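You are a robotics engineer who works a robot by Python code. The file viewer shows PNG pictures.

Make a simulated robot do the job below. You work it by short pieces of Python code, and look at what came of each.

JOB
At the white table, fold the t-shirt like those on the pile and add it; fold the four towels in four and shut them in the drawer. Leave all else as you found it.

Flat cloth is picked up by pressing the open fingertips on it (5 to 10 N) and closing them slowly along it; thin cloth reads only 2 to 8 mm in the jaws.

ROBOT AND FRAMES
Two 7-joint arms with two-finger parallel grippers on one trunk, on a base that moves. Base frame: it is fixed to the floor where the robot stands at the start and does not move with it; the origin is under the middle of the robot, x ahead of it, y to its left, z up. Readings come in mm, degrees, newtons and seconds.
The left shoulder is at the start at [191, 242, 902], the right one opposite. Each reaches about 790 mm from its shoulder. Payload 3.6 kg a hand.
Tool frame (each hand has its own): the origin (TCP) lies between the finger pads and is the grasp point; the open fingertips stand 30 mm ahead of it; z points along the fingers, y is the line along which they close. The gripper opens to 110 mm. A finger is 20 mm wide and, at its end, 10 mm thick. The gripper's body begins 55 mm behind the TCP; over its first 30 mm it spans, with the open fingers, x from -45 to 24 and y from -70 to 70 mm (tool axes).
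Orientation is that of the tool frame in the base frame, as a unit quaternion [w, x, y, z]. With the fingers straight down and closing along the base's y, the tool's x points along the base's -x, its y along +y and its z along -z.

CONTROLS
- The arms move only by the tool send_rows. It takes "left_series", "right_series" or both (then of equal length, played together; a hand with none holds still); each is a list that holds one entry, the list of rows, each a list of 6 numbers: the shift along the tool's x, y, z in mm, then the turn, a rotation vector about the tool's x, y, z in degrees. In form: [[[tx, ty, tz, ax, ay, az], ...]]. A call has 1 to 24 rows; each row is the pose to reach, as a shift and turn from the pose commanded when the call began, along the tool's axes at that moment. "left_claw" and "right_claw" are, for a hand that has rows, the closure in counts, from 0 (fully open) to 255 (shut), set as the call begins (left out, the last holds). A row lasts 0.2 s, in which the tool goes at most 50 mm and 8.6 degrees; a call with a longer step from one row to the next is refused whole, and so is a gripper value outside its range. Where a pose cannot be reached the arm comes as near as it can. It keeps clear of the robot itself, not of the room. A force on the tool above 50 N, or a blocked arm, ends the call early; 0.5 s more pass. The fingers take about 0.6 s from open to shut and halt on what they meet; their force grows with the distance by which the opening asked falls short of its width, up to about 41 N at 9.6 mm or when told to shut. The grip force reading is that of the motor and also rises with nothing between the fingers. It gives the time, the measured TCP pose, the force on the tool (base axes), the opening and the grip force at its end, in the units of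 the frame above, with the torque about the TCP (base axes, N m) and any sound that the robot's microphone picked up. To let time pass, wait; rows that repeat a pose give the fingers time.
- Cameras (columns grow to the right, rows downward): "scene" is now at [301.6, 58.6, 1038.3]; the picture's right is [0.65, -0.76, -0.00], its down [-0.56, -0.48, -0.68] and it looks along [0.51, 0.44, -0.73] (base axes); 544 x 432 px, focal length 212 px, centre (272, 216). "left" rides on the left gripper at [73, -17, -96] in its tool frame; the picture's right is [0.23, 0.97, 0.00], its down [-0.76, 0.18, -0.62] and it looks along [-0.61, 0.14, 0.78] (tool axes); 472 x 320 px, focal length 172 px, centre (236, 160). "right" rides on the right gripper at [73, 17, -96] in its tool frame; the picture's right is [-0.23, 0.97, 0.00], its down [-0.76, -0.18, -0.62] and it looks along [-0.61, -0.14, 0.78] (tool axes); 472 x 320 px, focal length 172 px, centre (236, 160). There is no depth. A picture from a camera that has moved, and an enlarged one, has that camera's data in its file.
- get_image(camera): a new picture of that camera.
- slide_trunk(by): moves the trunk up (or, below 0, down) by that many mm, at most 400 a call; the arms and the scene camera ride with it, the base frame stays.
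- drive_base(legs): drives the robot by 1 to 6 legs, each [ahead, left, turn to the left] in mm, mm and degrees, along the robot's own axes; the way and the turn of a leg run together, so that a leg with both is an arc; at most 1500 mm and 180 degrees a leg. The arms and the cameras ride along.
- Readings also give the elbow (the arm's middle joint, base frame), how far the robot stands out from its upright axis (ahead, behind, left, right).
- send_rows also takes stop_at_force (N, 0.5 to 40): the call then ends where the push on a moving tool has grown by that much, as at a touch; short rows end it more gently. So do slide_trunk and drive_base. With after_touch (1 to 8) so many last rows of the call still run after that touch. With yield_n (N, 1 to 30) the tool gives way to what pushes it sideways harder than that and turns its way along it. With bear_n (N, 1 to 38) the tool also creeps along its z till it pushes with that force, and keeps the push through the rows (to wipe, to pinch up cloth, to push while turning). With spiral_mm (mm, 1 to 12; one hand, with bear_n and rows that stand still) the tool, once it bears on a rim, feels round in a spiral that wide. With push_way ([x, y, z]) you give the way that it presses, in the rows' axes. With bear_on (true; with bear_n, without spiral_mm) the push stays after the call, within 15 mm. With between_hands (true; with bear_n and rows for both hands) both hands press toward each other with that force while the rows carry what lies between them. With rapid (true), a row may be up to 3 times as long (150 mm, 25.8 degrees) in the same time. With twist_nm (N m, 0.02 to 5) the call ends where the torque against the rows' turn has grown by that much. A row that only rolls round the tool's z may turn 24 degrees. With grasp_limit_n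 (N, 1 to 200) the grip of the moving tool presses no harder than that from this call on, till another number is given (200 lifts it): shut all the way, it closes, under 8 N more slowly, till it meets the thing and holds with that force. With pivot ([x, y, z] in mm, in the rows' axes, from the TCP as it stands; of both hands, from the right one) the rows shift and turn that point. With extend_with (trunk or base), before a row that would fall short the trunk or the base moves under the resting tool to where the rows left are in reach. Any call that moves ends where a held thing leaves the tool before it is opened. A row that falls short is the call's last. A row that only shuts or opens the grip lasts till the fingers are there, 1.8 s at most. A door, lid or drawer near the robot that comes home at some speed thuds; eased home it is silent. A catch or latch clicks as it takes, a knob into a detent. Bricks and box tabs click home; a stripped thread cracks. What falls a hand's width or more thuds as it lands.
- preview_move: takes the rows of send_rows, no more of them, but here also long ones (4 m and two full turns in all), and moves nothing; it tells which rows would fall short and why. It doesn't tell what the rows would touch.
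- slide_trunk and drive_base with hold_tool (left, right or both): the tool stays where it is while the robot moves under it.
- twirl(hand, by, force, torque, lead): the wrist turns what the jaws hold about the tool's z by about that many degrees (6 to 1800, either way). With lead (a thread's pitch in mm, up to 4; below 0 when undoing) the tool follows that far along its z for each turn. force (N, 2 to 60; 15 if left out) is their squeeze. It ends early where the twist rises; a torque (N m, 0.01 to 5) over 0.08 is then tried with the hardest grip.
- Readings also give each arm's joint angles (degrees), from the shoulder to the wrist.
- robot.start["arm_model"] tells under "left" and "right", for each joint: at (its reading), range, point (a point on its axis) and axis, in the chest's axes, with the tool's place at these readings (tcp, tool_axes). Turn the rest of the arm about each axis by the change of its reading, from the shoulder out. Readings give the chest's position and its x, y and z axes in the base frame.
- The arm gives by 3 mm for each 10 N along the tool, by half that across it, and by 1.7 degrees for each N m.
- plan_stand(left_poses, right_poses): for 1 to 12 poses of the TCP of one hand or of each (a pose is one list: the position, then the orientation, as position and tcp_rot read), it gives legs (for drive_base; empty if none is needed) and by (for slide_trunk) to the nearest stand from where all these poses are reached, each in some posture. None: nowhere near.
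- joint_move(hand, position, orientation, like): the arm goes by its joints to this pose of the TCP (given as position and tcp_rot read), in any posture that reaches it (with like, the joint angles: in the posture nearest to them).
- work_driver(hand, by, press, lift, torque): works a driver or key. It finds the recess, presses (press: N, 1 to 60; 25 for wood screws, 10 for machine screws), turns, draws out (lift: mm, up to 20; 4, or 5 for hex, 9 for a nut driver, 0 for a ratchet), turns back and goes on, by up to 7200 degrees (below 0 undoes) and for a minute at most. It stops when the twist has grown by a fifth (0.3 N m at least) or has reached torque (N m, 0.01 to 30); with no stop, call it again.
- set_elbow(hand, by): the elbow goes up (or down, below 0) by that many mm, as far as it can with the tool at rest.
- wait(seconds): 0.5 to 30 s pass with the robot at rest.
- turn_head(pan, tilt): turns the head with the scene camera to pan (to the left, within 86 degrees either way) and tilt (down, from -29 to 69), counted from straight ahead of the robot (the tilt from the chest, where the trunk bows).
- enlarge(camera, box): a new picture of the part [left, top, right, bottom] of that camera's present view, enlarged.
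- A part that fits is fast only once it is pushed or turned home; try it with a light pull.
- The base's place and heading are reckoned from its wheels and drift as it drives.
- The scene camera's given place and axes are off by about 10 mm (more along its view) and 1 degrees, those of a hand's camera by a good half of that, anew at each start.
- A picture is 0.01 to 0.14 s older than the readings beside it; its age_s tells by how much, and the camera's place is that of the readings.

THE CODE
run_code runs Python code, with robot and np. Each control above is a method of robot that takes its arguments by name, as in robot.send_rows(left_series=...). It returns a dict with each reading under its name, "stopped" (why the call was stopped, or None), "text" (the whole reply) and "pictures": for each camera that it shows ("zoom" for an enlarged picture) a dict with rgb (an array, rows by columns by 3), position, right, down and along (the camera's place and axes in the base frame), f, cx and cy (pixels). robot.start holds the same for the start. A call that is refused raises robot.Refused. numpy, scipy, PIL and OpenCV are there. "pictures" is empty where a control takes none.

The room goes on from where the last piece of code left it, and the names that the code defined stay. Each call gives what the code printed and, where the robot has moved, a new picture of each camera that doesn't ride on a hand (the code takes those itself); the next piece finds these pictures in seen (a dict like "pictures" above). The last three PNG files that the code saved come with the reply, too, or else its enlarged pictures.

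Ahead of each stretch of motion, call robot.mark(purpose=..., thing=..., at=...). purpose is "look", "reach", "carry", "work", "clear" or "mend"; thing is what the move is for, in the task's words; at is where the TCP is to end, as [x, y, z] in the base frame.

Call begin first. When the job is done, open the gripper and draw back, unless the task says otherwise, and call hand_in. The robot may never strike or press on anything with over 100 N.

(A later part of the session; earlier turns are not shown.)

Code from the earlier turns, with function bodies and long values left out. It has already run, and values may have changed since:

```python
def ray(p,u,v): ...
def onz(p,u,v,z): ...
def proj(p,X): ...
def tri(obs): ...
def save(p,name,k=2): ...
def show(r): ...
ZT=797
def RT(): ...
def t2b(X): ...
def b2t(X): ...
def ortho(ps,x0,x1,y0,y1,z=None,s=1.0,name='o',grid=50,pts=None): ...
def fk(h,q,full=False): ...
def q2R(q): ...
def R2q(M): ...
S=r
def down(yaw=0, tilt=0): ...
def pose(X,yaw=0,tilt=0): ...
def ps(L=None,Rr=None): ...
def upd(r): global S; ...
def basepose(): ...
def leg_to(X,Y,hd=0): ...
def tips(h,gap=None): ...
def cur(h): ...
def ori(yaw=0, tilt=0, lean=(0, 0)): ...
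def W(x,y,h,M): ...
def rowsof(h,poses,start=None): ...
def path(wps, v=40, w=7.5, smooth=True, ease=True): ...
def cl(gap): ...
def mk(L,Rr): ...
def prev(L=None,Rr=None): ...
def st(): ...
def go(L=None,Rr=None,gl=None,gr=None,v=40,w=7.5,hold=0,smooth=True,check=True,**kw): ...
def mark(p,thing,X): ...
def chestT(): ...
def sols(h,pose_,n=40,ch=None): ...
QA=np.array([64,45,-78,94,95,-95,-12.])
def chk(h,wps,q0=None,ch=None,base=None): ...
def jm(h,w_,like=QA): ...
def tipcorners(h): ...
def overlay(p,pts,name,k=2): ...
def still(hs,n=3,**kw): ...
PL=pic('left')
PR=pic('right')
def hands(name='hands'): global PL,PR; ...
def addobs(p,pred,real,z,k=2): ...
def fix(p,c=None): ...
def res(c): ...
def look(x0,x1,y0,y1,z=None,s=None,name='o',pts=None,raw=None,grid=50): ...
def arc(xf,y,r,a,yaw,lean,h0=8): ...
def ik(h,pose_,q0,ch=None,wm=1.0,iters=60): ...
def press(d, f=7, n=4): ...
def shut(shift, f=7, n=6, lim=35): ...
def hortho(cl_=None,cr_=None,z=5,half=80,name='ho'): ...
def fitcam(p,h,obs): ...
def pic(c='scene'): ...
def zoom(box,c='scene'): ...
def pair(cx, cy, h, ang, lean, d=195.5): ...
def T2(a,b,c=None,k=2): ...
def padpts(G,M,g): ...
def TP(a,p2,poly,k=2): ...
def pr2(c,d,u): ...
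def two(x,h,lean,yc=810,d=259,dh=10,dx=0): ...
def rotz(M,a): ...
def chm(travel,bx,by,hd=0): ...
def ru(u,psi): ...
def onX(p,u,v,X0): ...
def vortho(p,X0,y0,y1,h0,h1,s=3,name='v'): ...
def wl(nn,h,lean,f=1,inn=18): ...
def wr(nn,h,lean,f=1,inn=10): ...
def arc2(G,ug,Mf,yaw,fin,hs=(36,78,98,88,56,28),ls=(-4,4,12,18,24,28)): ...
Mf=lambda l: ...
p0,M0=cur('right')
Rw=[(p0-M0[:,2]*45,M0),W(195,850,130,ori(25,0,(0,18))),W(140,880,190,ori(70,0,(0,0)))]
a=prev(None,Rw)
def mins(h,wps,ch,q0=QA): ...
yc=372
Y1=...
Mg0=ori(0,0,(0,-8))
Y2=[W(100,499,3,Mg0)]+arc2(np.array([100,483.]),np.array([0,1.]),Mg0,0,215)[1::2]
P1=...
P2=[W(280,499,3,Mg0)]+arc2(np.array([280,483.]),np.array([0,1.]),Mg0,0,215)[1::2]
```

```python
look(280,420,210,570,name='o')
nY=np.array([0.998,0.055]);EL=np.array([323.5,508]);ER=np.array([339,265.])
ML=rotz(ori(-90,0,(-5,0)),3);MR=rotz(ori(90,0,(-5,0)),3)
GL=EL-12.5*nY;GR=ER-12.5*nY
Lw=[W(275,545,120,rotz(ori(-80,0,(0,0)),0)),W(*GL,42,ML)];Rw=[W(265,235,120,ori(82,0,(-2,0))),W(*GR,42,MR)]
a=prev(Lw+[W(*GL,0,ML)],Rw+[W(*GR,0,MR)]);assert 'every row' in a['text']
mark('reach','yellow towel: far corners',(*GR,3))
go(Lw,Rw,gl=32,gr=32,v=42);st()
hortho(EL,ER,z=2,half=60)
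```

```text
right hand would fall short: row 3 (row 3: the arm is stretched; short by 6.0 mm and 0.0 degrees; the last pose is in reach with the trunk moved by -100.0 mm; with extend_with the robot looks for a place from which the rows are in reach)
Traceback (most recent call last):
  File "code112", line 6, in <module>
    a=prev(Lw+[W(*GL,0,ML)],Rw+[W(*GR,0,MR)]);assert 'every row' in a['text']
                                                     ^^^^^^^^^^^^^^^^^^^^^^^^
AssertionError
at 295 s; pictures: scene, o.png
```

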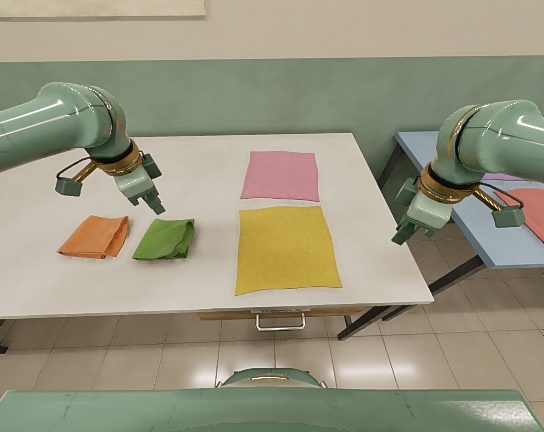

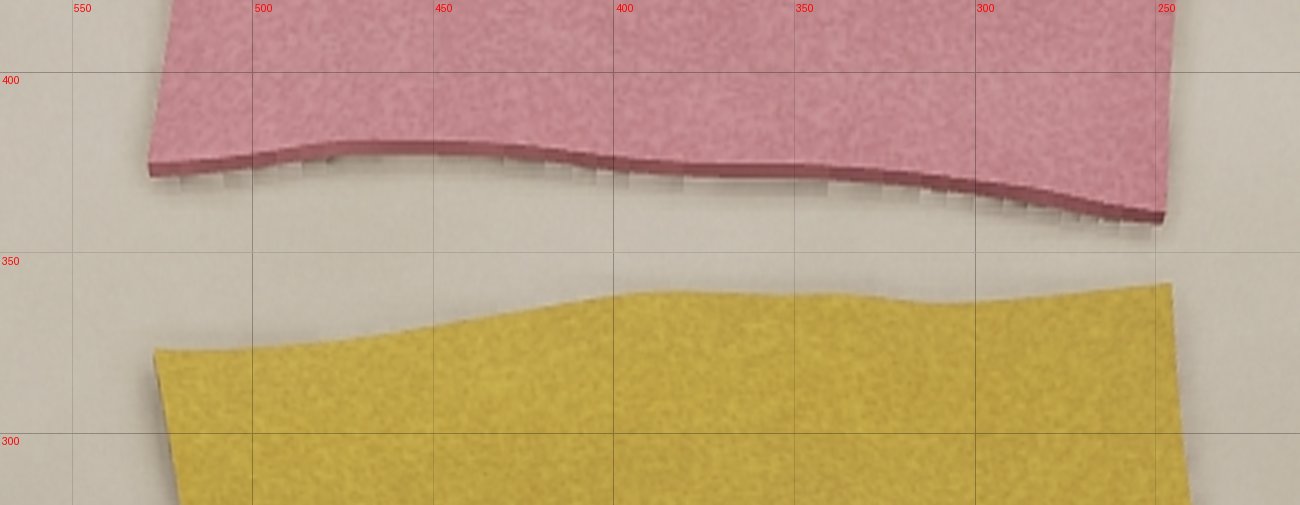

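```python
def ywp(nn,h,lean):
    return (W(*(np.array([39.,493])+nY*nn),h,rotz(ori(-90,0,(lean,0)),3)),W(*(np.array([58.,249])+nY*nn),h,rotz(ori(90,0,(lean,0)),3)))
Y1=[(W(*GL,0,ML),W(*GR,0,MR))]+[ywp(*a) for a in[(232,45,3),(190,90,10),(135,112,18),(78,88,28),(42,50,36),(30,25,40)]]
Y2=[W(105,497,3,Mg0)]+arc2(np.array([105,481.]),np.array([0,1.]),Mg0,0,215)[1::2]
P1=[two(*a,yc=388,d=242,dh=0,dx=12) for a in[(382,0,5),(396,3,5),(370,110,0),(300,220,0),(220,290,0),(310,240,7),(395,140,14),(300,82,38),(260,25,54)]]
P2=[W(290,512,3,Mg0)]+arc2(np.array([290,496.]),np.array([0,1.]),Mg0,0,215)[1::2]
for t_,bx,by in[(332,-281,420),(332,-255,420),(332,-232,420),(300,-255,410),(300,-235,400),(290,-281,420),(300,-232,470)]:
    ch=chm(t_,bx,by,0)
    print(t_,bx,by,'| Y1 L',mins('left',[a[0] for a in Y1],ch),'R',mins('right',[a[1] for a in Y1],ch),'| Y2',mins('right',Y2,ch))
    print('        | P1 L',mins('left',[a[0] for a in P1],ch),'R',mins('right',[a[1] for a in P1],ch),'| P2',mins('right',P2,ch))
```

```text
332 -281 420 | Y1 L 12 38 47 30 16 14 17 R 10 46 49 27 11 7 9 | Y2 16 39 24 31
        | P1 L 9(e27) 9(e36) 9(e12) 36 24 38 24 47 44 R 9(e9) 9(e19) 27 38 24 43 38 41 37 | P2 2(e43) 19 44 47
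332 -255 420 | Y1 L 27 42 44 25 12 11 14 R 33 50 42 21 6 4 6 | Y2 16 34 19 25
        | P1 L 9(e9) 9(e18) 21 38 24 42 31 43 40 R 29 13 36 36 23 42 43 35 33 | P2 2(e29) 24 48 52
332 -232 420 | Y1 L 33 44 38 20 9 9 13 R 39 53 37 17 2 2(e6) 4 | Y2 17 30 14 21
        | P1 L 22 10(e2) 28 36 23 42 36 38 36 R 36 33 42 36 23 41 47 30 29 | P2 2(e18) 27 51 56
300 -255 410 | Y1 L 34 46 38 20 7 5 7 R 38 52 38 18 2 2(e18) 2(e8) | Y2 15 32 15 19
        | P1 L 24 10 29 32 18 37 36 36 32 R 35 31 39 31 18 37 45 30 26 | P2 2(e23) 25 49 55
300 -235 400 | Y1 L 39 49 33 15 2 2(e3) 4 R 41 53 34 14 2(e12) 2(e26) 2(e14) | Y2 13 30 11 15
        | P1 L 32 28 35 31 18 36 41 31 27 R 38 35 42 30 17 36 46 27 24 | P2 2(e20) 26 51 57
290 -281 420 | Y1 L 28 42 44 25 11 7 9 R 34 50 43 22 5 2(e13) 2(e6) | Y2 16 34 18 23
        | P1 L 9(e8) 9(e17) 17 32 17 38 29 42 35 R 30 17 34 30 16 36 42 34 28 | P2 2(e27) 24 48 53
300 -232 470 | Y1 L 28 38 40 23 12 11 14 R 50 51 30 11 2(e29) 2(e46) 2(e31) | Y2 25 19 8 16
        | P1 L 19 13 24 31 18 37 30 38 34 R 47 44 50 30 16 36 56 23 20 | P2 13 38 52 54
at 295 s; pictures: none, as the robot has not moved
```

```python
mark('reach','yellow towel: far corners',(*GR,3))
upd(robot.drive_base(legs=[leg_to(-241,408,0)]))
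Lw=[W(285,545,115,rotz(ori(-80,0,(0,0)),0)),W(*GL,42,ML)];Rw=[W(280,235,115,ori(82,0,(-2,0))),W(*GR,42,MR)]
YF=[ywp(*a) for a in[(232,45,2),(190,90,8),(135,112,13),(78,88,19),(42,50,30),(30,25,36)]]
a=prev(Lw+[W(*GL,0,ML)]+[a[0] for a in YF],Rw+[W(*GR,0,MR)]+[a[1] for a in YF])
a=prev(Lw+[W(*GL,0,ML)],Rw+[W(*GR,0,MR)]);assert 'every row' in a['text']
go(Lw,Rw,gl=32,gr=32,v=42);st()
hortho(EL,ER,z=2,half=60)
```

```text
left hand would fall short: row 8, 9 (row 8: the arm would meet the robot's body; short by 8.0 mm and 2.0 degrees; the last pose is in reach with the trunk moved by 50.0 mm; with extend_with the robot looks for a place from which the rows are in reach)
every row is in reach
left tip [310.5 507.3  42.4] z [  -9.   -1. -100.] y [99.  5. -9.] F [-0.2 -0.1 -0.4] gap 31.5 gf 0.0 q [  74.   13.  -79.   59.  105. -105.   -9.] elb [ 109.  691. 1102.]
right tip [326.1 264.7  42.4] z [  -8.   -0. -100.] y [-100.   -5.    8.] F [ 0.3  0.3 -0.3] gap 32.2 gf 0.0 q [  74.   17.  -76.   57.  104. -106.  -20.] elb [ 107.  106. 1103.]
base [-240.8  406.9    0.3] t 298.4 stopped None
at 298 s; pictures: scene, ho.png
```

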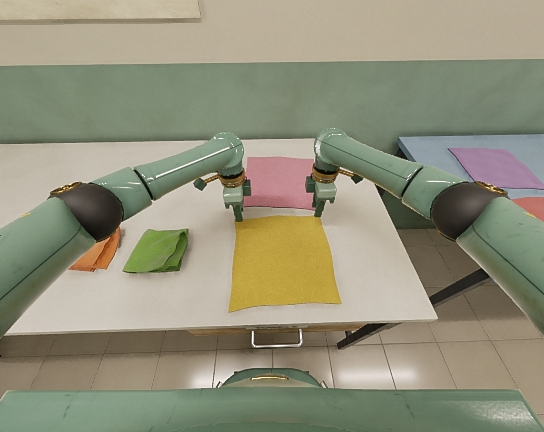

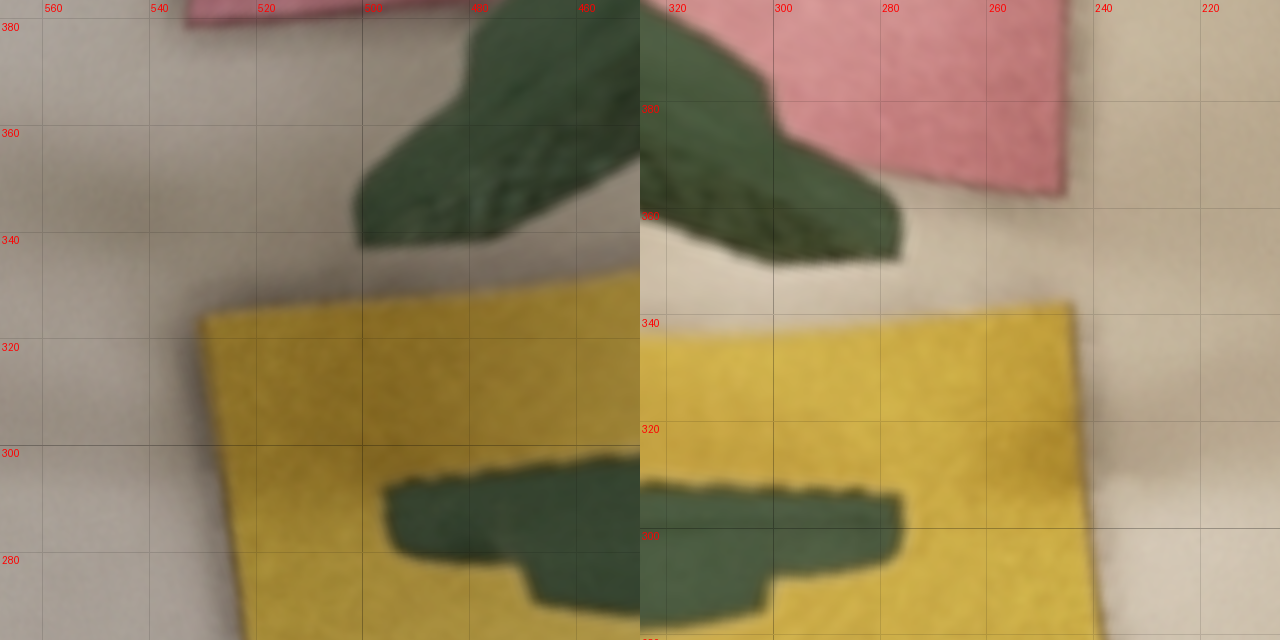

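```python
EL=np.array([326.5,511]);ER=np.array([340,263.5]);GL=EL-12.5*nY;GR=ER-12.5*nY
go(W(*GL,7,ML),W(*GR,7,MR),v=30)
press({'left':W(*GL,3,ML),'right':W(*GR,3,MR)},7,3);print(cur('left')[0]-[0,0,ZT],cur('right')[0]-[0,0,ZT],S['left_wrist_force'],S['right_wrist_force'])
shut({'left':tuple(-nY*14),'right':tuple(-nY*14)},7);st()
look(0,400,190,570,name='o')
for ls in[(19,26,28),(17,22,24),(15,18,20)]:
    YF=[ywp(*a) for a in[(232,45,2),(190,90,8),(135,112,13),(78,88,ls[0]),(42,50,ls[1]),(30,25,ls[2])]]
    a=prev([a[0] for a in YF],[a[1] for a in YF])
hands()
```

```text
[314.1 511.2   4.3] [327.2 263.5   1.7] [1.0, 0.6, 8.2] [-2.3, -1.0, 11.2]
left tip [299.3 510.5   7.7] z [  -8.   -0. -100.] y [100.   5.  -8.] F [-1.7  0.6 12.5] gap 3.7 gf 38.5 q [  71.   12.  -79.   58.  100. -101.  -11.] elb [ 100.  690. 1084.]
right tip [313.3 264.5   6.8] z [  -8.   -0. -100.] y [-100.   -5.    8.] F [-0.5  2.3 11.2] gap 4.1 gf 37.4 q [  70.   17.  -76.   57.  100. -101.  -23.] elb [  99.  106. 1083.]
base [-240.9  407.     0.4] t 301.7 stopped None
left hand would fall short: row 6 (row 6: the arm would meet the robot's body; short by 17.0 mm and 1.0 degrees; another posture of the arm reaches the last pose; with extend_with the robot looks for a place from which the rows are in reach)
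every row is in reach
every row is in reach
at 302 s; pictures: scene, o.png, hands.png
```

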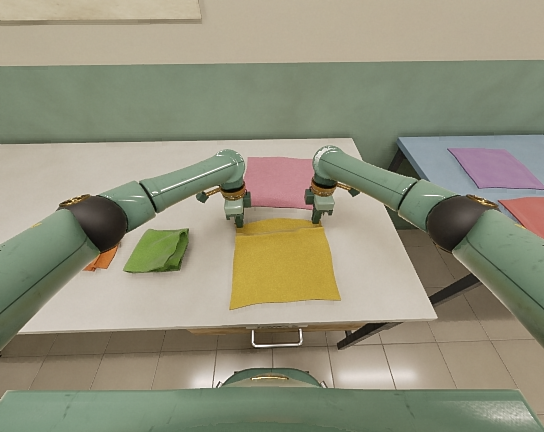

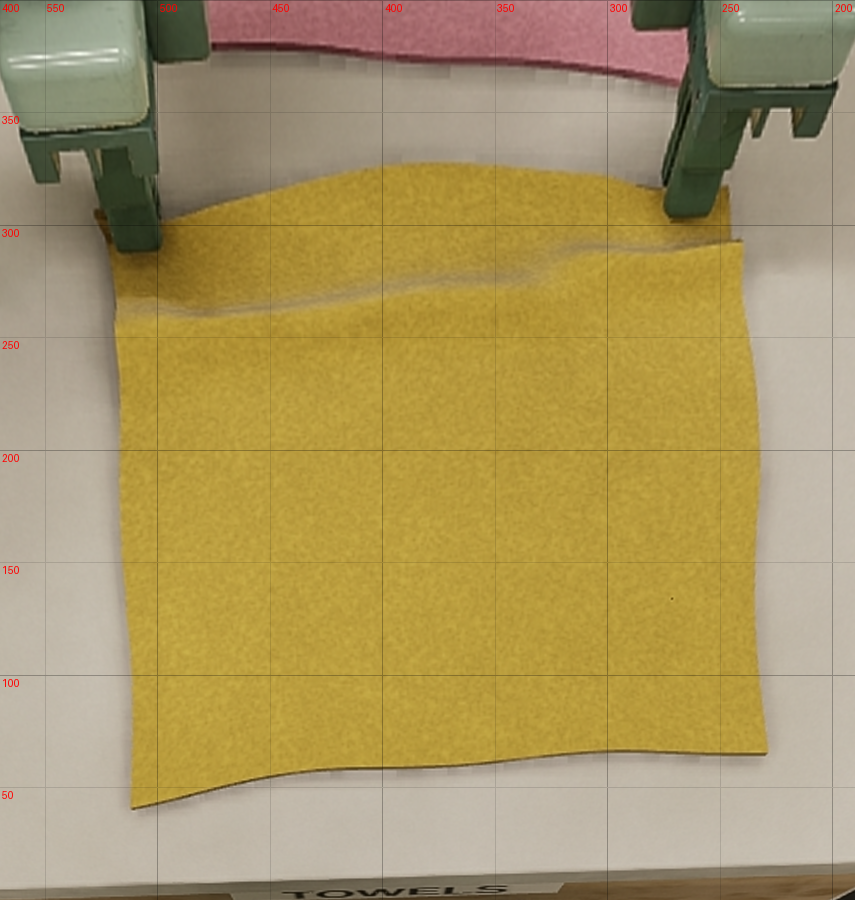

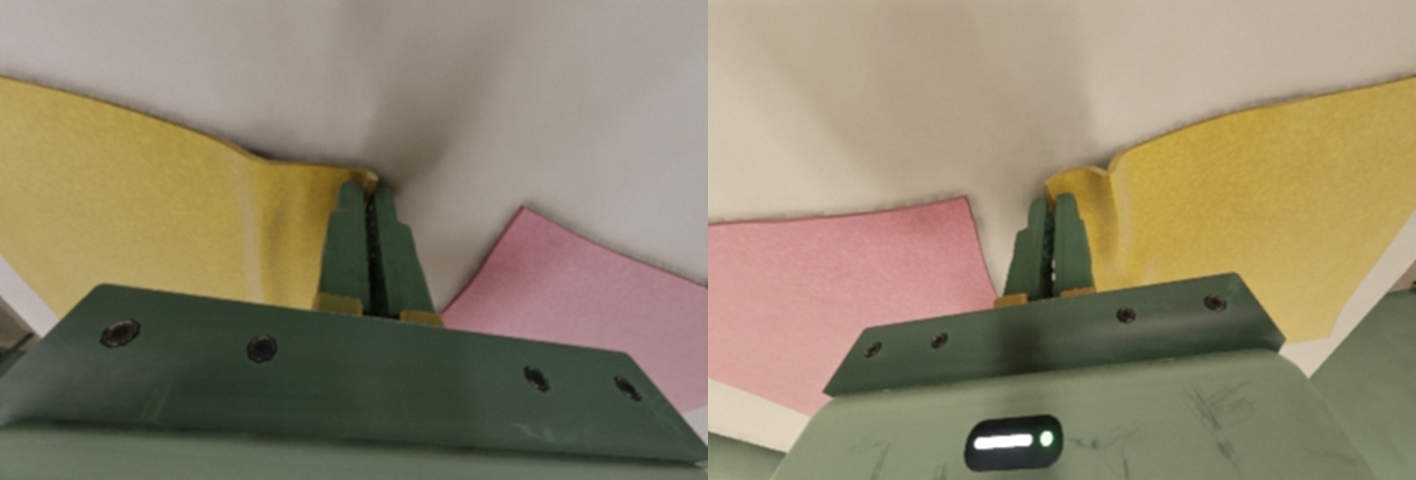

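```python
def ywp(nn,h,lean):
    return (W(*(np.array([44.,494])+nY*nn),h,rotz(ori(-90,0,(lean,0)),3)),W(*(np.array([63.,249])+nY*nn),h,rotz(ori(90,0,(lean,0)),3)))
YF=[ywp(*a) for a in[(238,45,0),(195,95,7),(140,122,12)]]
print([np.round(a[0][0]) for a in YF],[np.round(a[1][0]) for a in YF])
# blend the sideways offset from the pinch to the near corners
for i,f in enumerate([1,.8,.55]):
    YF[i][0][0][1]+=f*3.5;YF[i][1][0][1]+=f*2;YF[i][1][0][0]-=f*4
mark('work','yellow towel: first fold',(85,250,22))
go([a[0] for a in YF],[a[1] for a in YF],v=26);st()
Z=zoom([200,170,370,320]);save(Z,'z',2);hands()
```

```text
[array([282., 507., 842.]), array([239., 505., 892.]), array([184., 502., 919.])] [array([301., 262., 842.]), array([258., 260., 892.]), array([203., 257., 919.])]
left tip [184.9 503.  116.9] z [ 20.   1. -98.] y [98.  5. 20.] F [-0.  -1.  -0.4] gap 2.5 gf 32.7 q [  79.   31.  -87.  117.   98. -111.   34.] elb [  89.  786. 1132.]
right tip [201.5 256.  117. ] z [ 20.   1. -98.] y [-98.  -5. -20.] F [-0.1  1.5 -0.2] gap 2.5 gf 41.1 q [  75.   42.  -81.  118.   96. -108.   17.] elb [  59.  -18. 1126.]
base [-240.8  406.9    0.3] t 303.8 stopped None
at 304 s; pictures: scene, z.png, hands.png
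```

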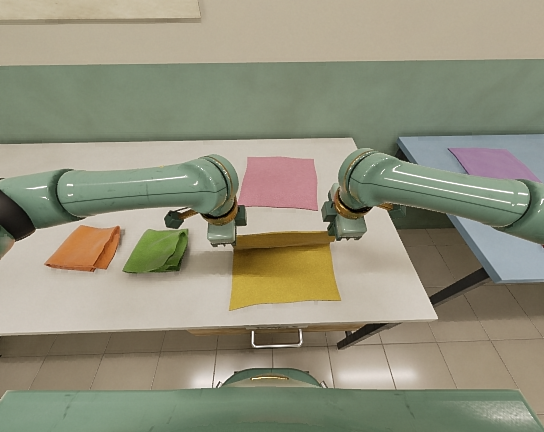

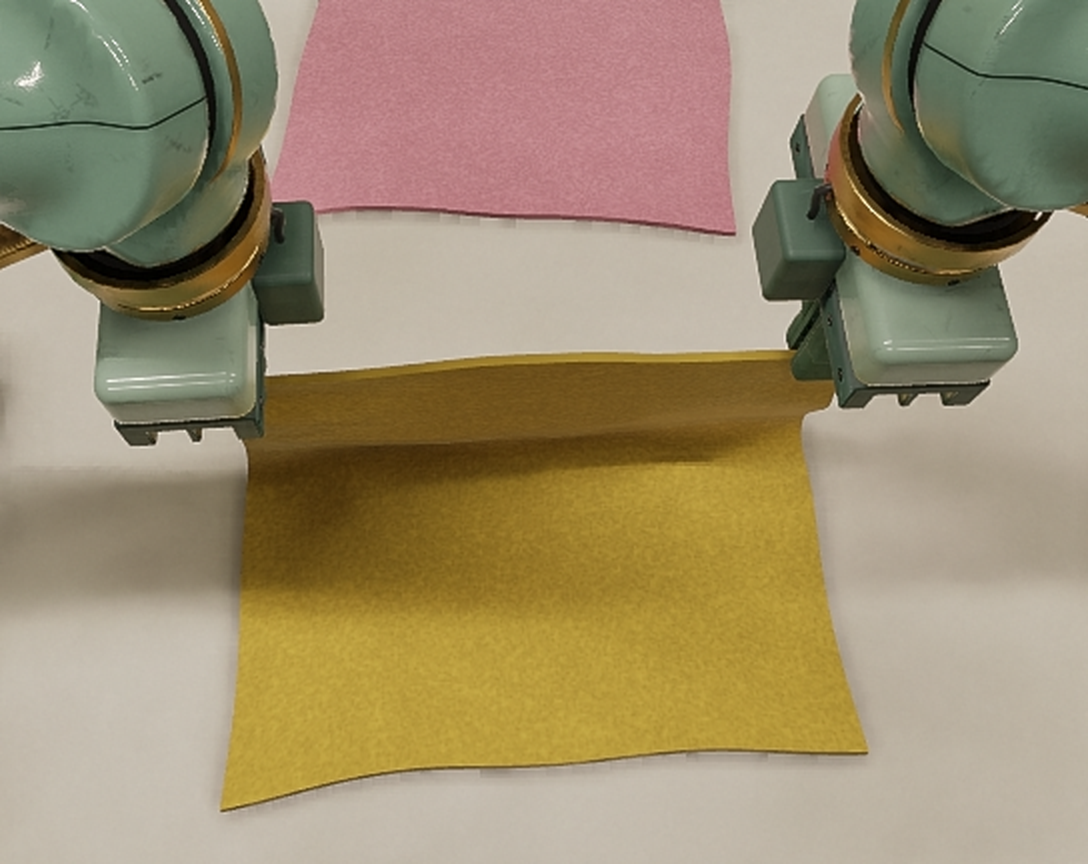

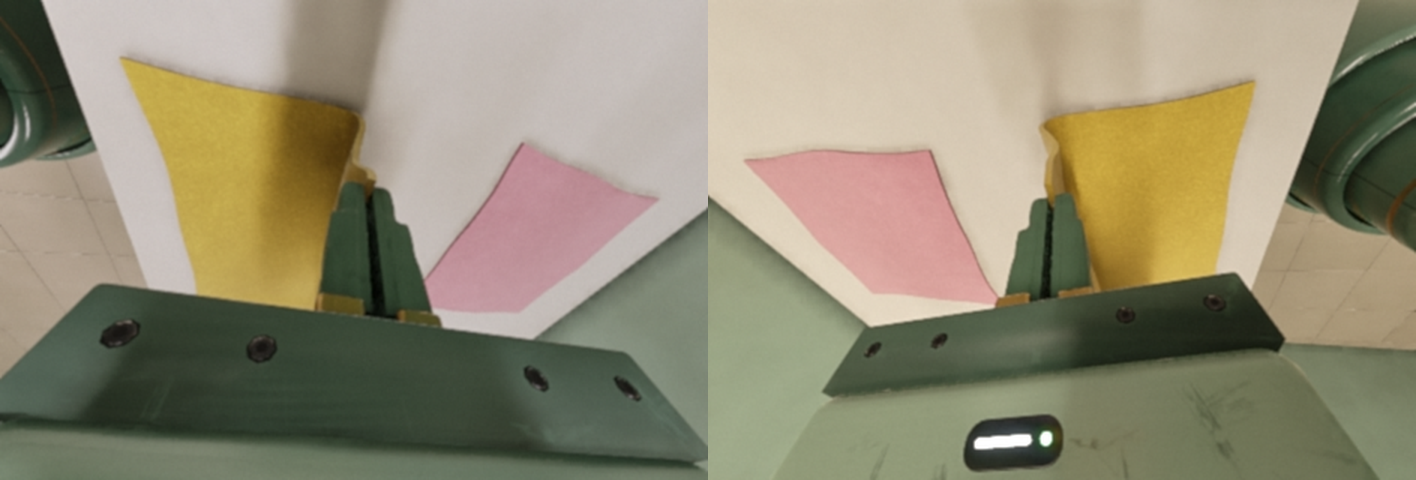

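```python
a=b2t(onz(PL,123/1.5,58/1.5,ZT+2));b=b2t(onz(PR,546/1.5,82/1.5,ZT+2));print(a,b)
cL=a[:2];cR=b[:2];u=(cL-cR)/np.linalg.norm(cL-cR);n=np.array([u[1],-u[0]]);ang=np.degrees(np.arctan2(n[1],n[0]));cc=(cL+cR)/2;print(ang,np.linalg.norm(cL-cR))
def yw(nn,h,lean,d=246): return W(*(cc+n*nn+u*d/2),h,rotz(ori(-90,0,(lean,0)),ang)),W(*(cc+n*nn-u*d/2),h,rotz(ori(90,0,(lean,0)),ang))
for ls in[(17,22,24),(15,18,18),(12,14,14)]:
    YF=[yw(70,98,ls[0]),yw(30,52,ls[1]),yw(16,22,ls[2])]
    prev([a[0] for a in YF],[a[1] for a in YF])
print([np.round(a[0]) for a in YF[-1]])
```

```text
[ 45.3 515.9 799. ] [ 70.5 227.9 799. ]
4.9982889949499985 289.1415524171137
every row is in reach
every row is in reach
every row is in reach
[array([ 63., 496., 819.]), array([ 85., 251., 819.])]
at 305 s; pictures: scene
```

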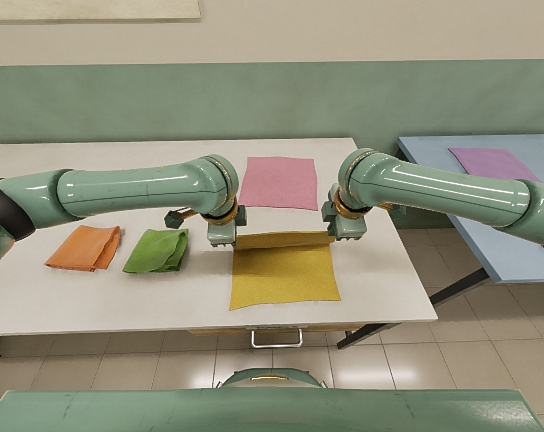

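```python
YF=[yw(70,98,17),yw(30,52,22),yw(16,21,24)]
go([a[0] for a in YF],[a[1] for a in YF],v=26);st()
look(0,300,190,570,name='o');hands()
```

```text
left tip [ 63.1 495.8  20.3] z [ 41.   3. -91.] y [91.  8. 41.] F [-0.  -0.4  0. ] gap 2.5 gf 33.1 q [  94.    8. -136.  132.   66.  -96.   85.] elb [ 130.  672. 1177.]
right tip [ 84.4 250.4  20.5] z [ 41.   3. -91.] y [-91.  -8. -41.] F [0.2 0.  0.7] gap 2.5 gf 41.6 q [  53.   48.  -95.  137.   51. -105.   32.] elb [ -12.  -44. 1054.]
base [-240.8  406.9    0.3] t 307.9 stopped None
at 308 s; pictures: scene, o.png, hands.png
```

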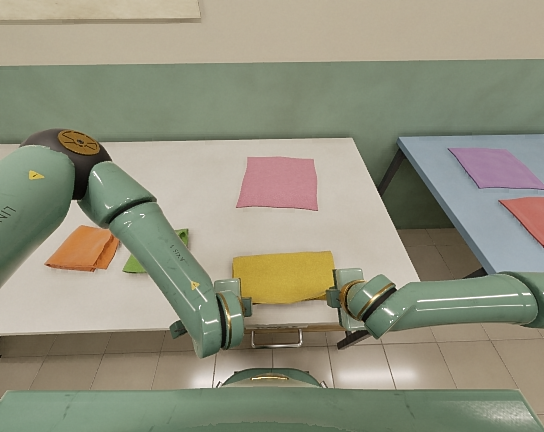

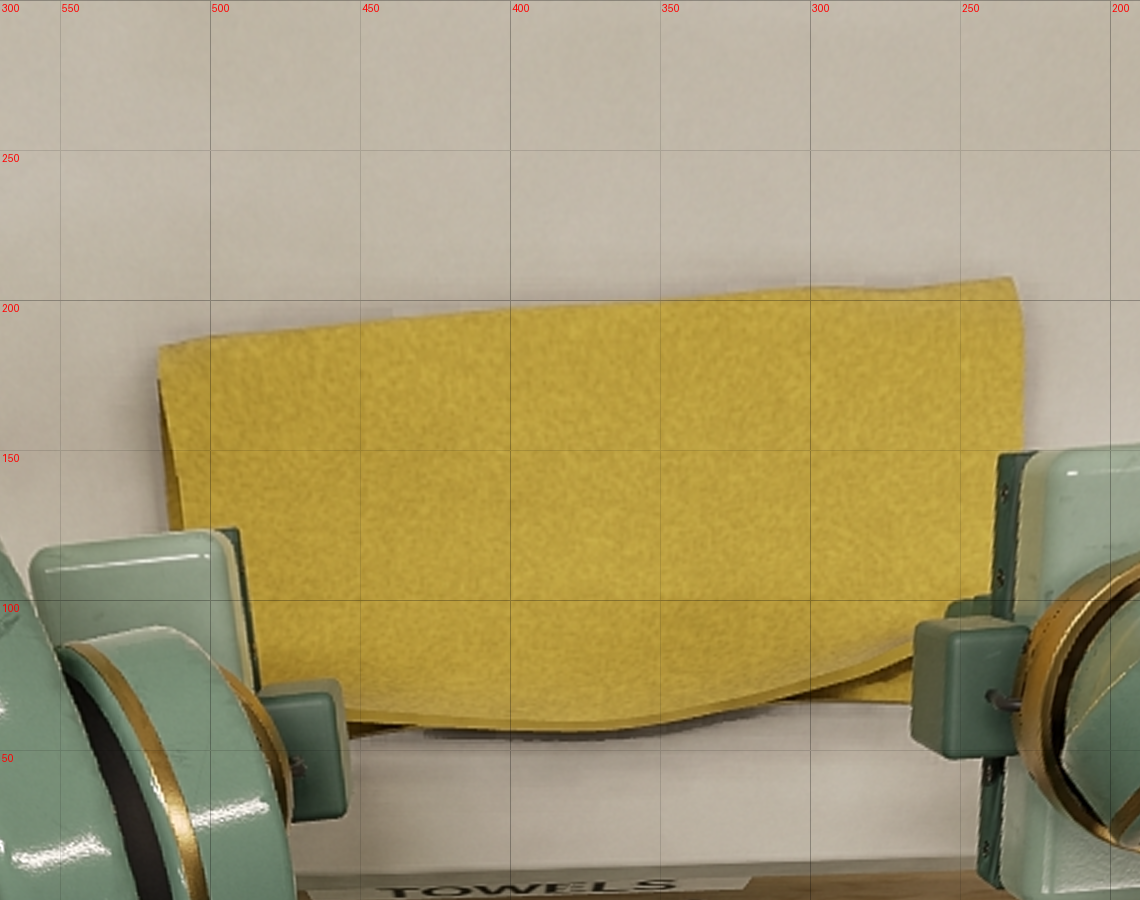

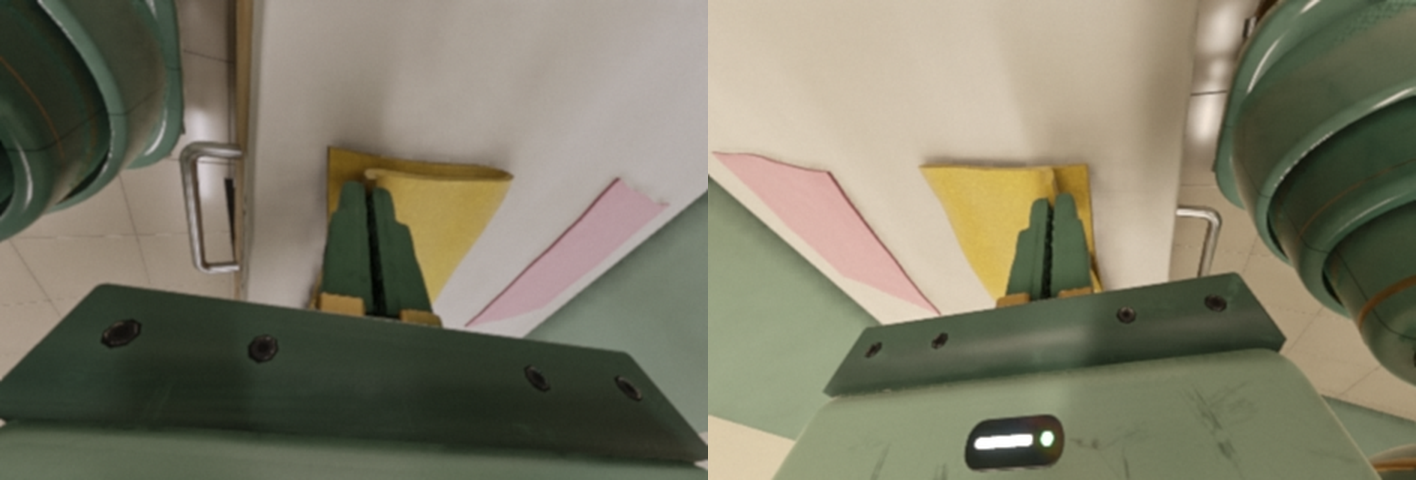

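```python
pL,ML0=cur('left');pR,MR0=cur('right')
Mg=rotz(ori(0,0,(0,-8)),2);ug=np.array([-np.sin(np.radians(2)),np.cos(np.radians(2))])
E=np.array([102,514.]);G=E+ug*(4-20)
Lw=[W(60,498,55,rotz(ori(-90,0,(20,0)),5)),W(125,580,125,ori(-82,0,(8,0))),W(200,670,150,ori(-80)),W(225,690,150,ori(-80)),W(228,692,150,ori(-80))]
Rw=[W(81,251,55,rotz(ori(90,0,(20,0)),5)),W(100,300,105,ori(65,0,(10,0))),W(105,400,110,ori(28,0,(3,-4))),W(G[0],G[1]-12,72,Mg),W(*G,42,Mg)]
a=prev(Lw,Rw);assert 'every row' in a['text']
prev(None,Rw+[W(*G,0,Mg)]+arc2(G-ug*16,ug,Mg,2,215,ls=(-4,4,12,20,28,32)))
mark('clear','yellow towel',(81,251,55))
still(['left','right'],2,left_claw=cl(20),right_claw=cl(20))
go(Lw[:1],Rw[:1],v=30)
mark('reach','yellow towel: left short edge',(*G,3))
go(Lw[1:],Rw[1:],gl=32,gr=40,v=42);st()
hortho(None,E,z=4,half=90)
p=pic('right');overlay(p,padpts((*G,3),Mg,40),'ov')
```

```text
every row is in reach
right hand would fall short: row 4, 5, 6, 7, 8 (row 4: the arm would meet the other arm; short by 63.0 mm and 17.0 degrees; another posture of the arm reaches the last pose; with extend_with the robot looks for a place from which the rows are in reach)
left tip [228.2 692.7 149.1] z [  -1.    0. -100.] y [99. 17. -1.] F [-0.3  0.2 -0.2] gap 31.5 gf 0.1 q [ 114.   51. -122.  104.  120.  -82.   -8.] elb [  29.  877. 1265.]
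right tip [103.6 499.1  42.2] z [  0. -14. -99.] y [ -3.  99. -14.] F [-0.   0.3  0.1] gap 40.5 gf 0.0 q [  75.   -9.  -97.   84.  106. -112.  130.] elb [ 101.  242. 1098.]
base [-240.8  406.9    0.3] t 313.6 stopped None
at 314 s; pictures: scene, ho.png, ov.png
```

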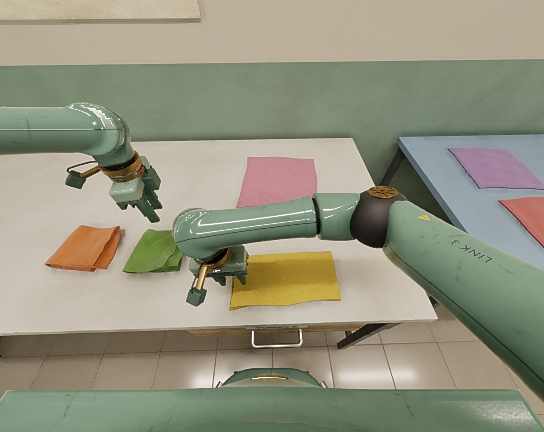

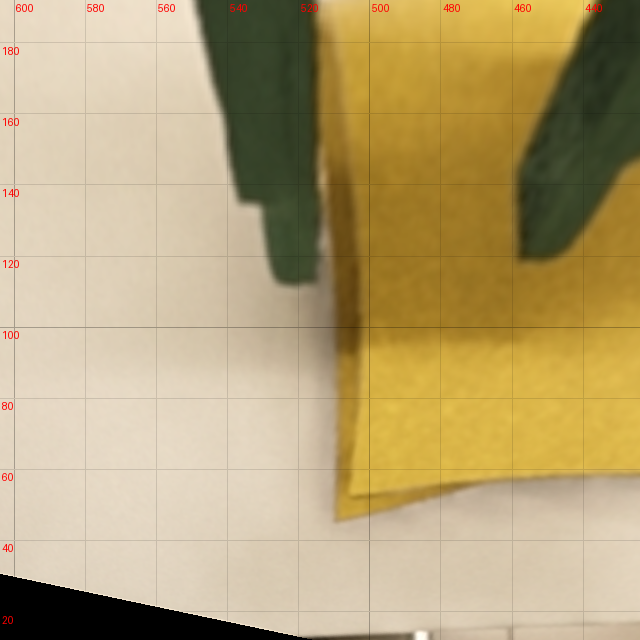

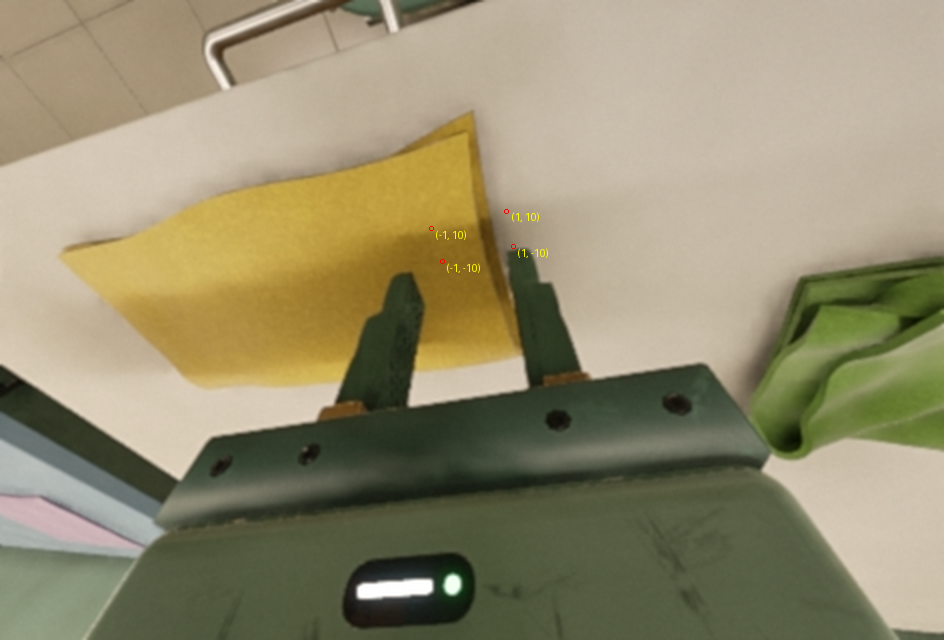

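```python
G=np.array([103,494.])
A2=arc2(G-ug*16,np.array([-0.07,0.9975]),Mg,3.5,215,ls=(-4,4,12,20,28,32))
a=prev(None,[W(*G,0,Mg)]+A2);assert 'every row' in a['text']
go(None,W(*G,8,Mg),v=30)
press({'right':W(*G,4,Mg)},7,3);print(cur('right')[0]-[0,0,ZT],S['right_wrist_force'])
shut({'right':tuple(-ug*16)},7);st()
if S['right_finger_gap']>4:
    mark('work','yellow towel: second fold',A2[-1][0]-[0,0,ZT])
    go(None,A2[:3],v=28);st()
Z=zoom([215,215,365,335]);save(Z,'z',2);hands()
```

```text
every row is in reach
[103.6 493.8   4.3] [1.1, -2.9, 10.0]
left tip [227.8 692.6 149.2] z [  -0.    0. -100.] y [99. 17. -0.] F [-0.4 -0.2 -0.2] gap 31.5 gf 0.0 q [ 114.   51. -122.  104.  120.  -82.   -8.] elb [  29.  877. 1265.]
right tip [104.4 478.4   6.7] z [  1. -14. -99.] y [ -4.  99. -14.] F [1.3 0.4 7.2] gap 6.9 gf 26.7 q [  71.   -5.  -99.   84.   99. -109.  127.] elb [  95.  224. 1077.]
base [-240.8  406.9    0.3] t 316.7 stopped None
left tip [228.  692.9 149.2] z [  -0.    0. -100.] y [99. 17. -0.] F [-0.2 -0.1 -0.2] gap 31.5 gf 0.1 q [ 114.   51. -122.  104.  120.  -82.   -8.] elb [  29.  878. 1265.]
right tip [110.7 365.8  95.5] z [ -1.  20. -98.] y [-6. 98. 20.] F [ 0.2  0.6 -0.1] gap 5.5 gf 32.6 q [ 72.  30. -85. 121.  99. -99. 116.] elb [  81.   34. 1099.]
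base [-240.8  406.9    0.3] t 318.5 stopped None
at 319 s; pictures: scene, z.png, hands.png
```

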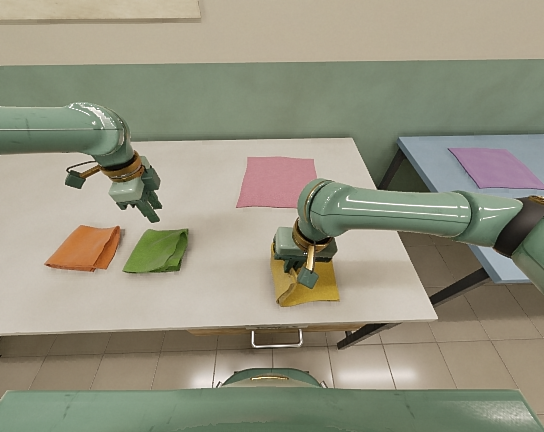

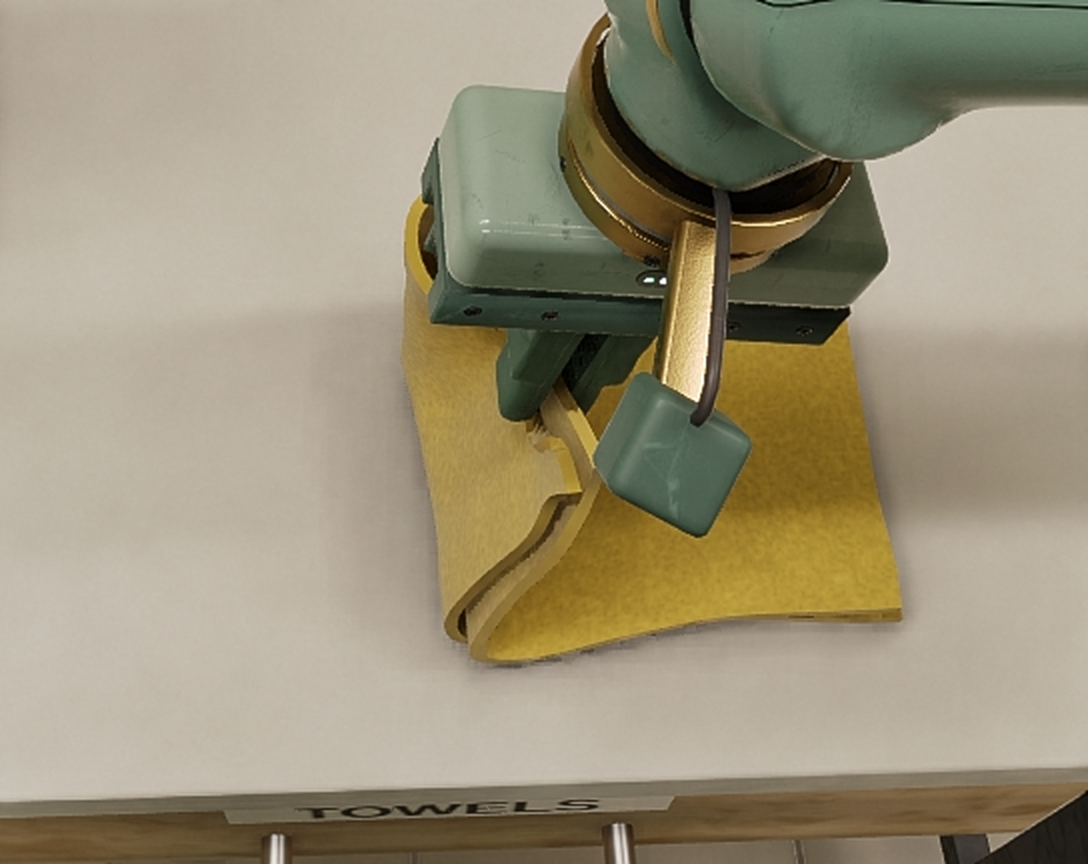

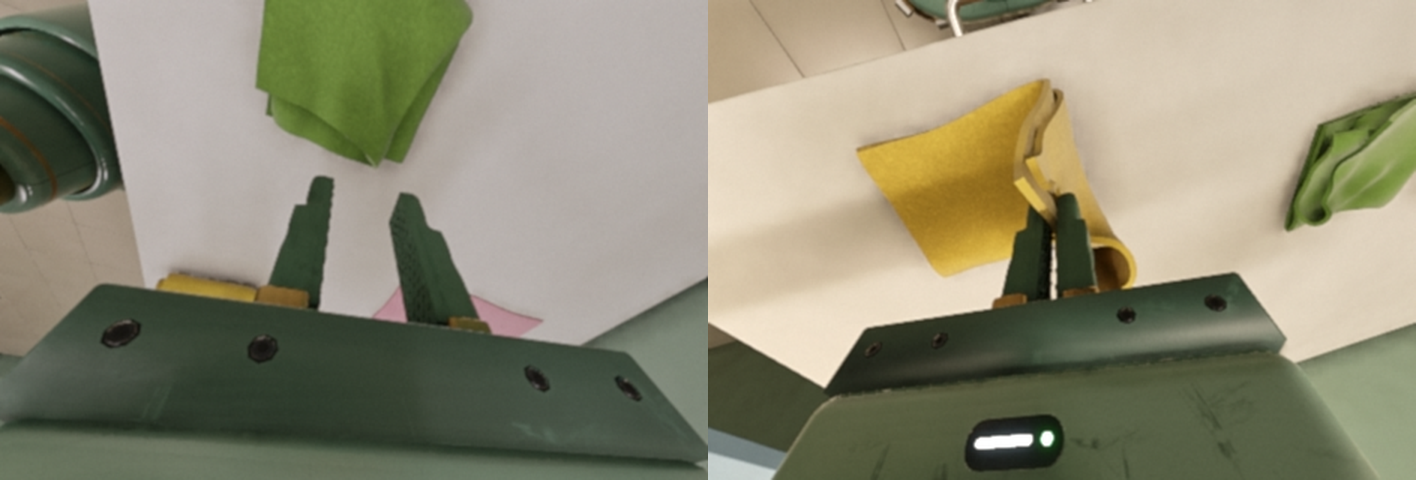

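```python
ZR=zoom([180,40,300,200],'right');save(ZR,'zr',2)
hortho(None,(130,310),z=5,half=110)
```

```text
at 322 s; pictures: zr.png, ho.png
```

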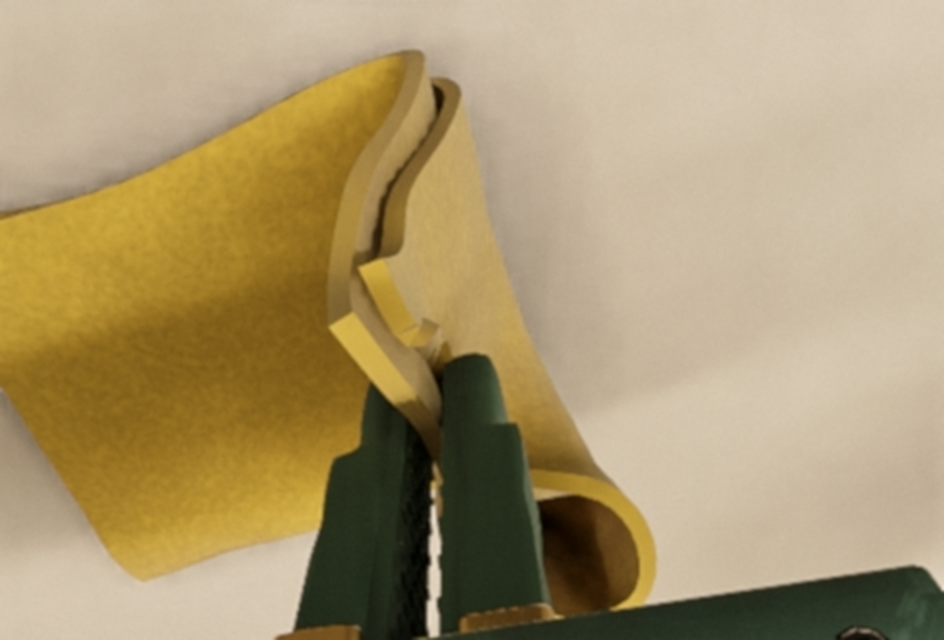

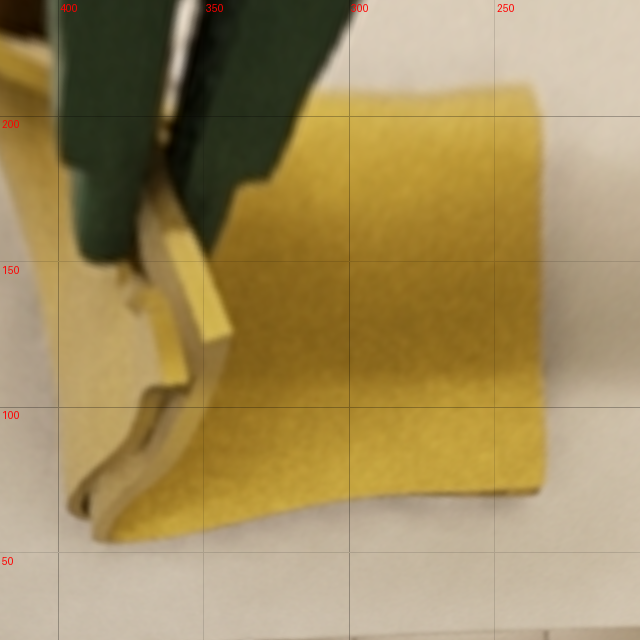

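```python
Mf=lambda l:rotz(ori(0,0,(0,l)),2)
Rw=[W(117,308,88,Mf(24)),W(123,265,55,Mf(34)),W(125,251,27,Mf(40))]
a=prev(None,Rw);assert 'every row' in a['text']
go(None,Rw,v=28);st()
look(0,260,180,440,name='o');p=pic('right');save(p,'r')
```

```text
every row is in reach
left tip [228.  692.6 149.2] z [  -0.    0. -100.] y [99. 17. -0.] F [-0.  -0.2  0. ] gap 31.5 gf 0.0 q [ 114.   51. -122.  104.  120.  -82.   -8.] elb [  29.  878. 1265.]
right tip [126.1 250.2  26.4] z [ -2.  64. -77.] y [-3. 77. 64.] F [ 0.1  0.3 -0.1] gap 5.3 gf 31.9 q [ 43.  60. -68. 112. 106. -57.  48.] elb [ -62.  -90. 1078.]
base [-240.8  406.9    0.3] t 325.7 stopped None
at 326 s; pictures: scene, o.png, r.png
```

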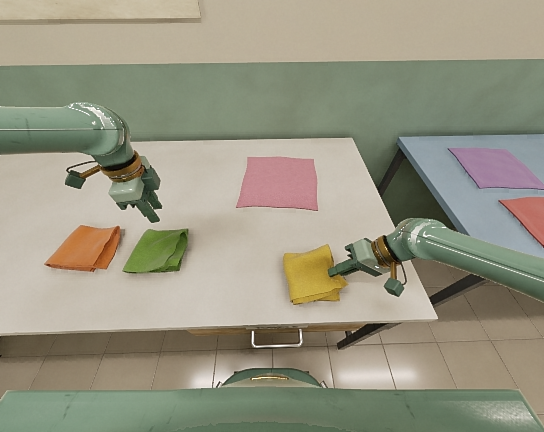

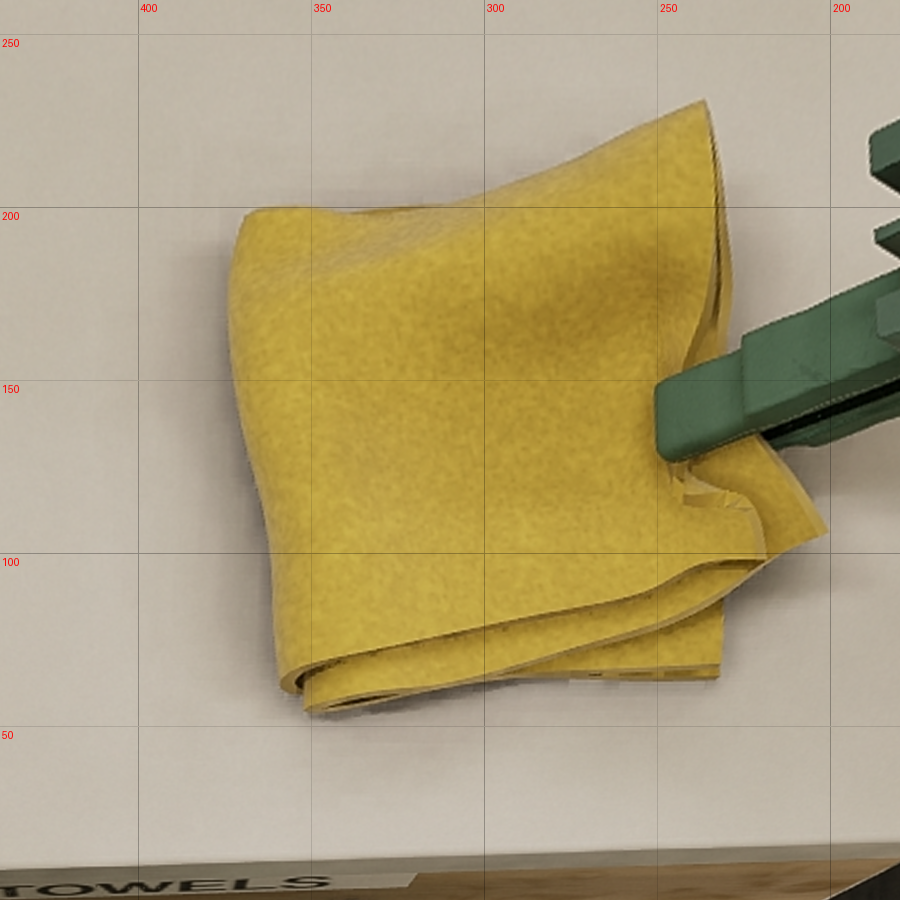

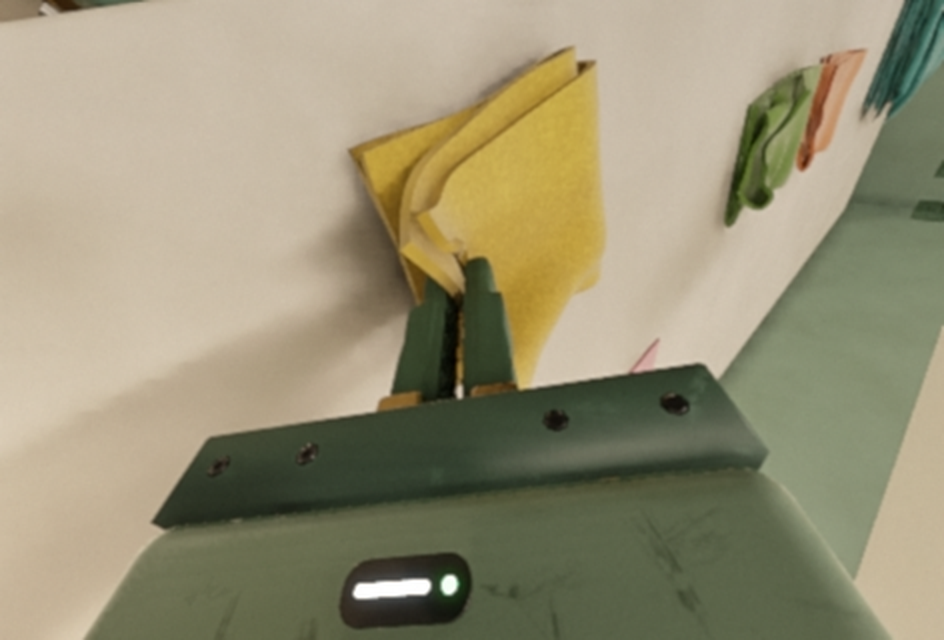

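```python
p0,M0=cur('right');p1=p0+np.array([-7,3,-2])
EL=np.array([379.,511]);ER=np.array([366,266.]);nP=np.array([1,-0.03])
ML=rotz(ori(-90,0,(3,0)),2);MR=rotz(ori(90,0,(3,0)),-6)
GL=EL+12.5*nP;GR=ER+12.5*nP
Rw=[(p1-M0[:,2]*45,M0),W(190,200,120,ori(35,0,(0,15))),W(320,240,110,ori(75,0,(3,2))),W(*GR,42,MR)]
Lw=[W(240,680,150,ori(-80)),W(280,630,140,ori(-82)),W(355,545,100,ori(-87,0,(3,0))),W(*GL,42,ML)]
a=prev(Lw+[W(*GL,0,ML),W(*(GL+14*nP),4,ML)],Rw+[W(*GR,0,MR),W(*(GR+14*nP),4,MR)])
mark('clear','yellow towel',Rw[0][0]-[0,0,ZT])
go(None,(p1,M0),v=20)
still(['right'],2,right_claw=cl(22))
go(None,Rw[:1],v=32)
look(0,260,180,440,name='o')
```

```text
left hand would fall short: row 5, 6 (row 5: the arm is stretched; short by 21.0 mm and 0.0 degrees; the last pose is in reach with the trunk moved by -150.0 mm; with extend_with the robot looks for a place from which the rows are in reach)
at 328 s; pictures: scene, o.png
```

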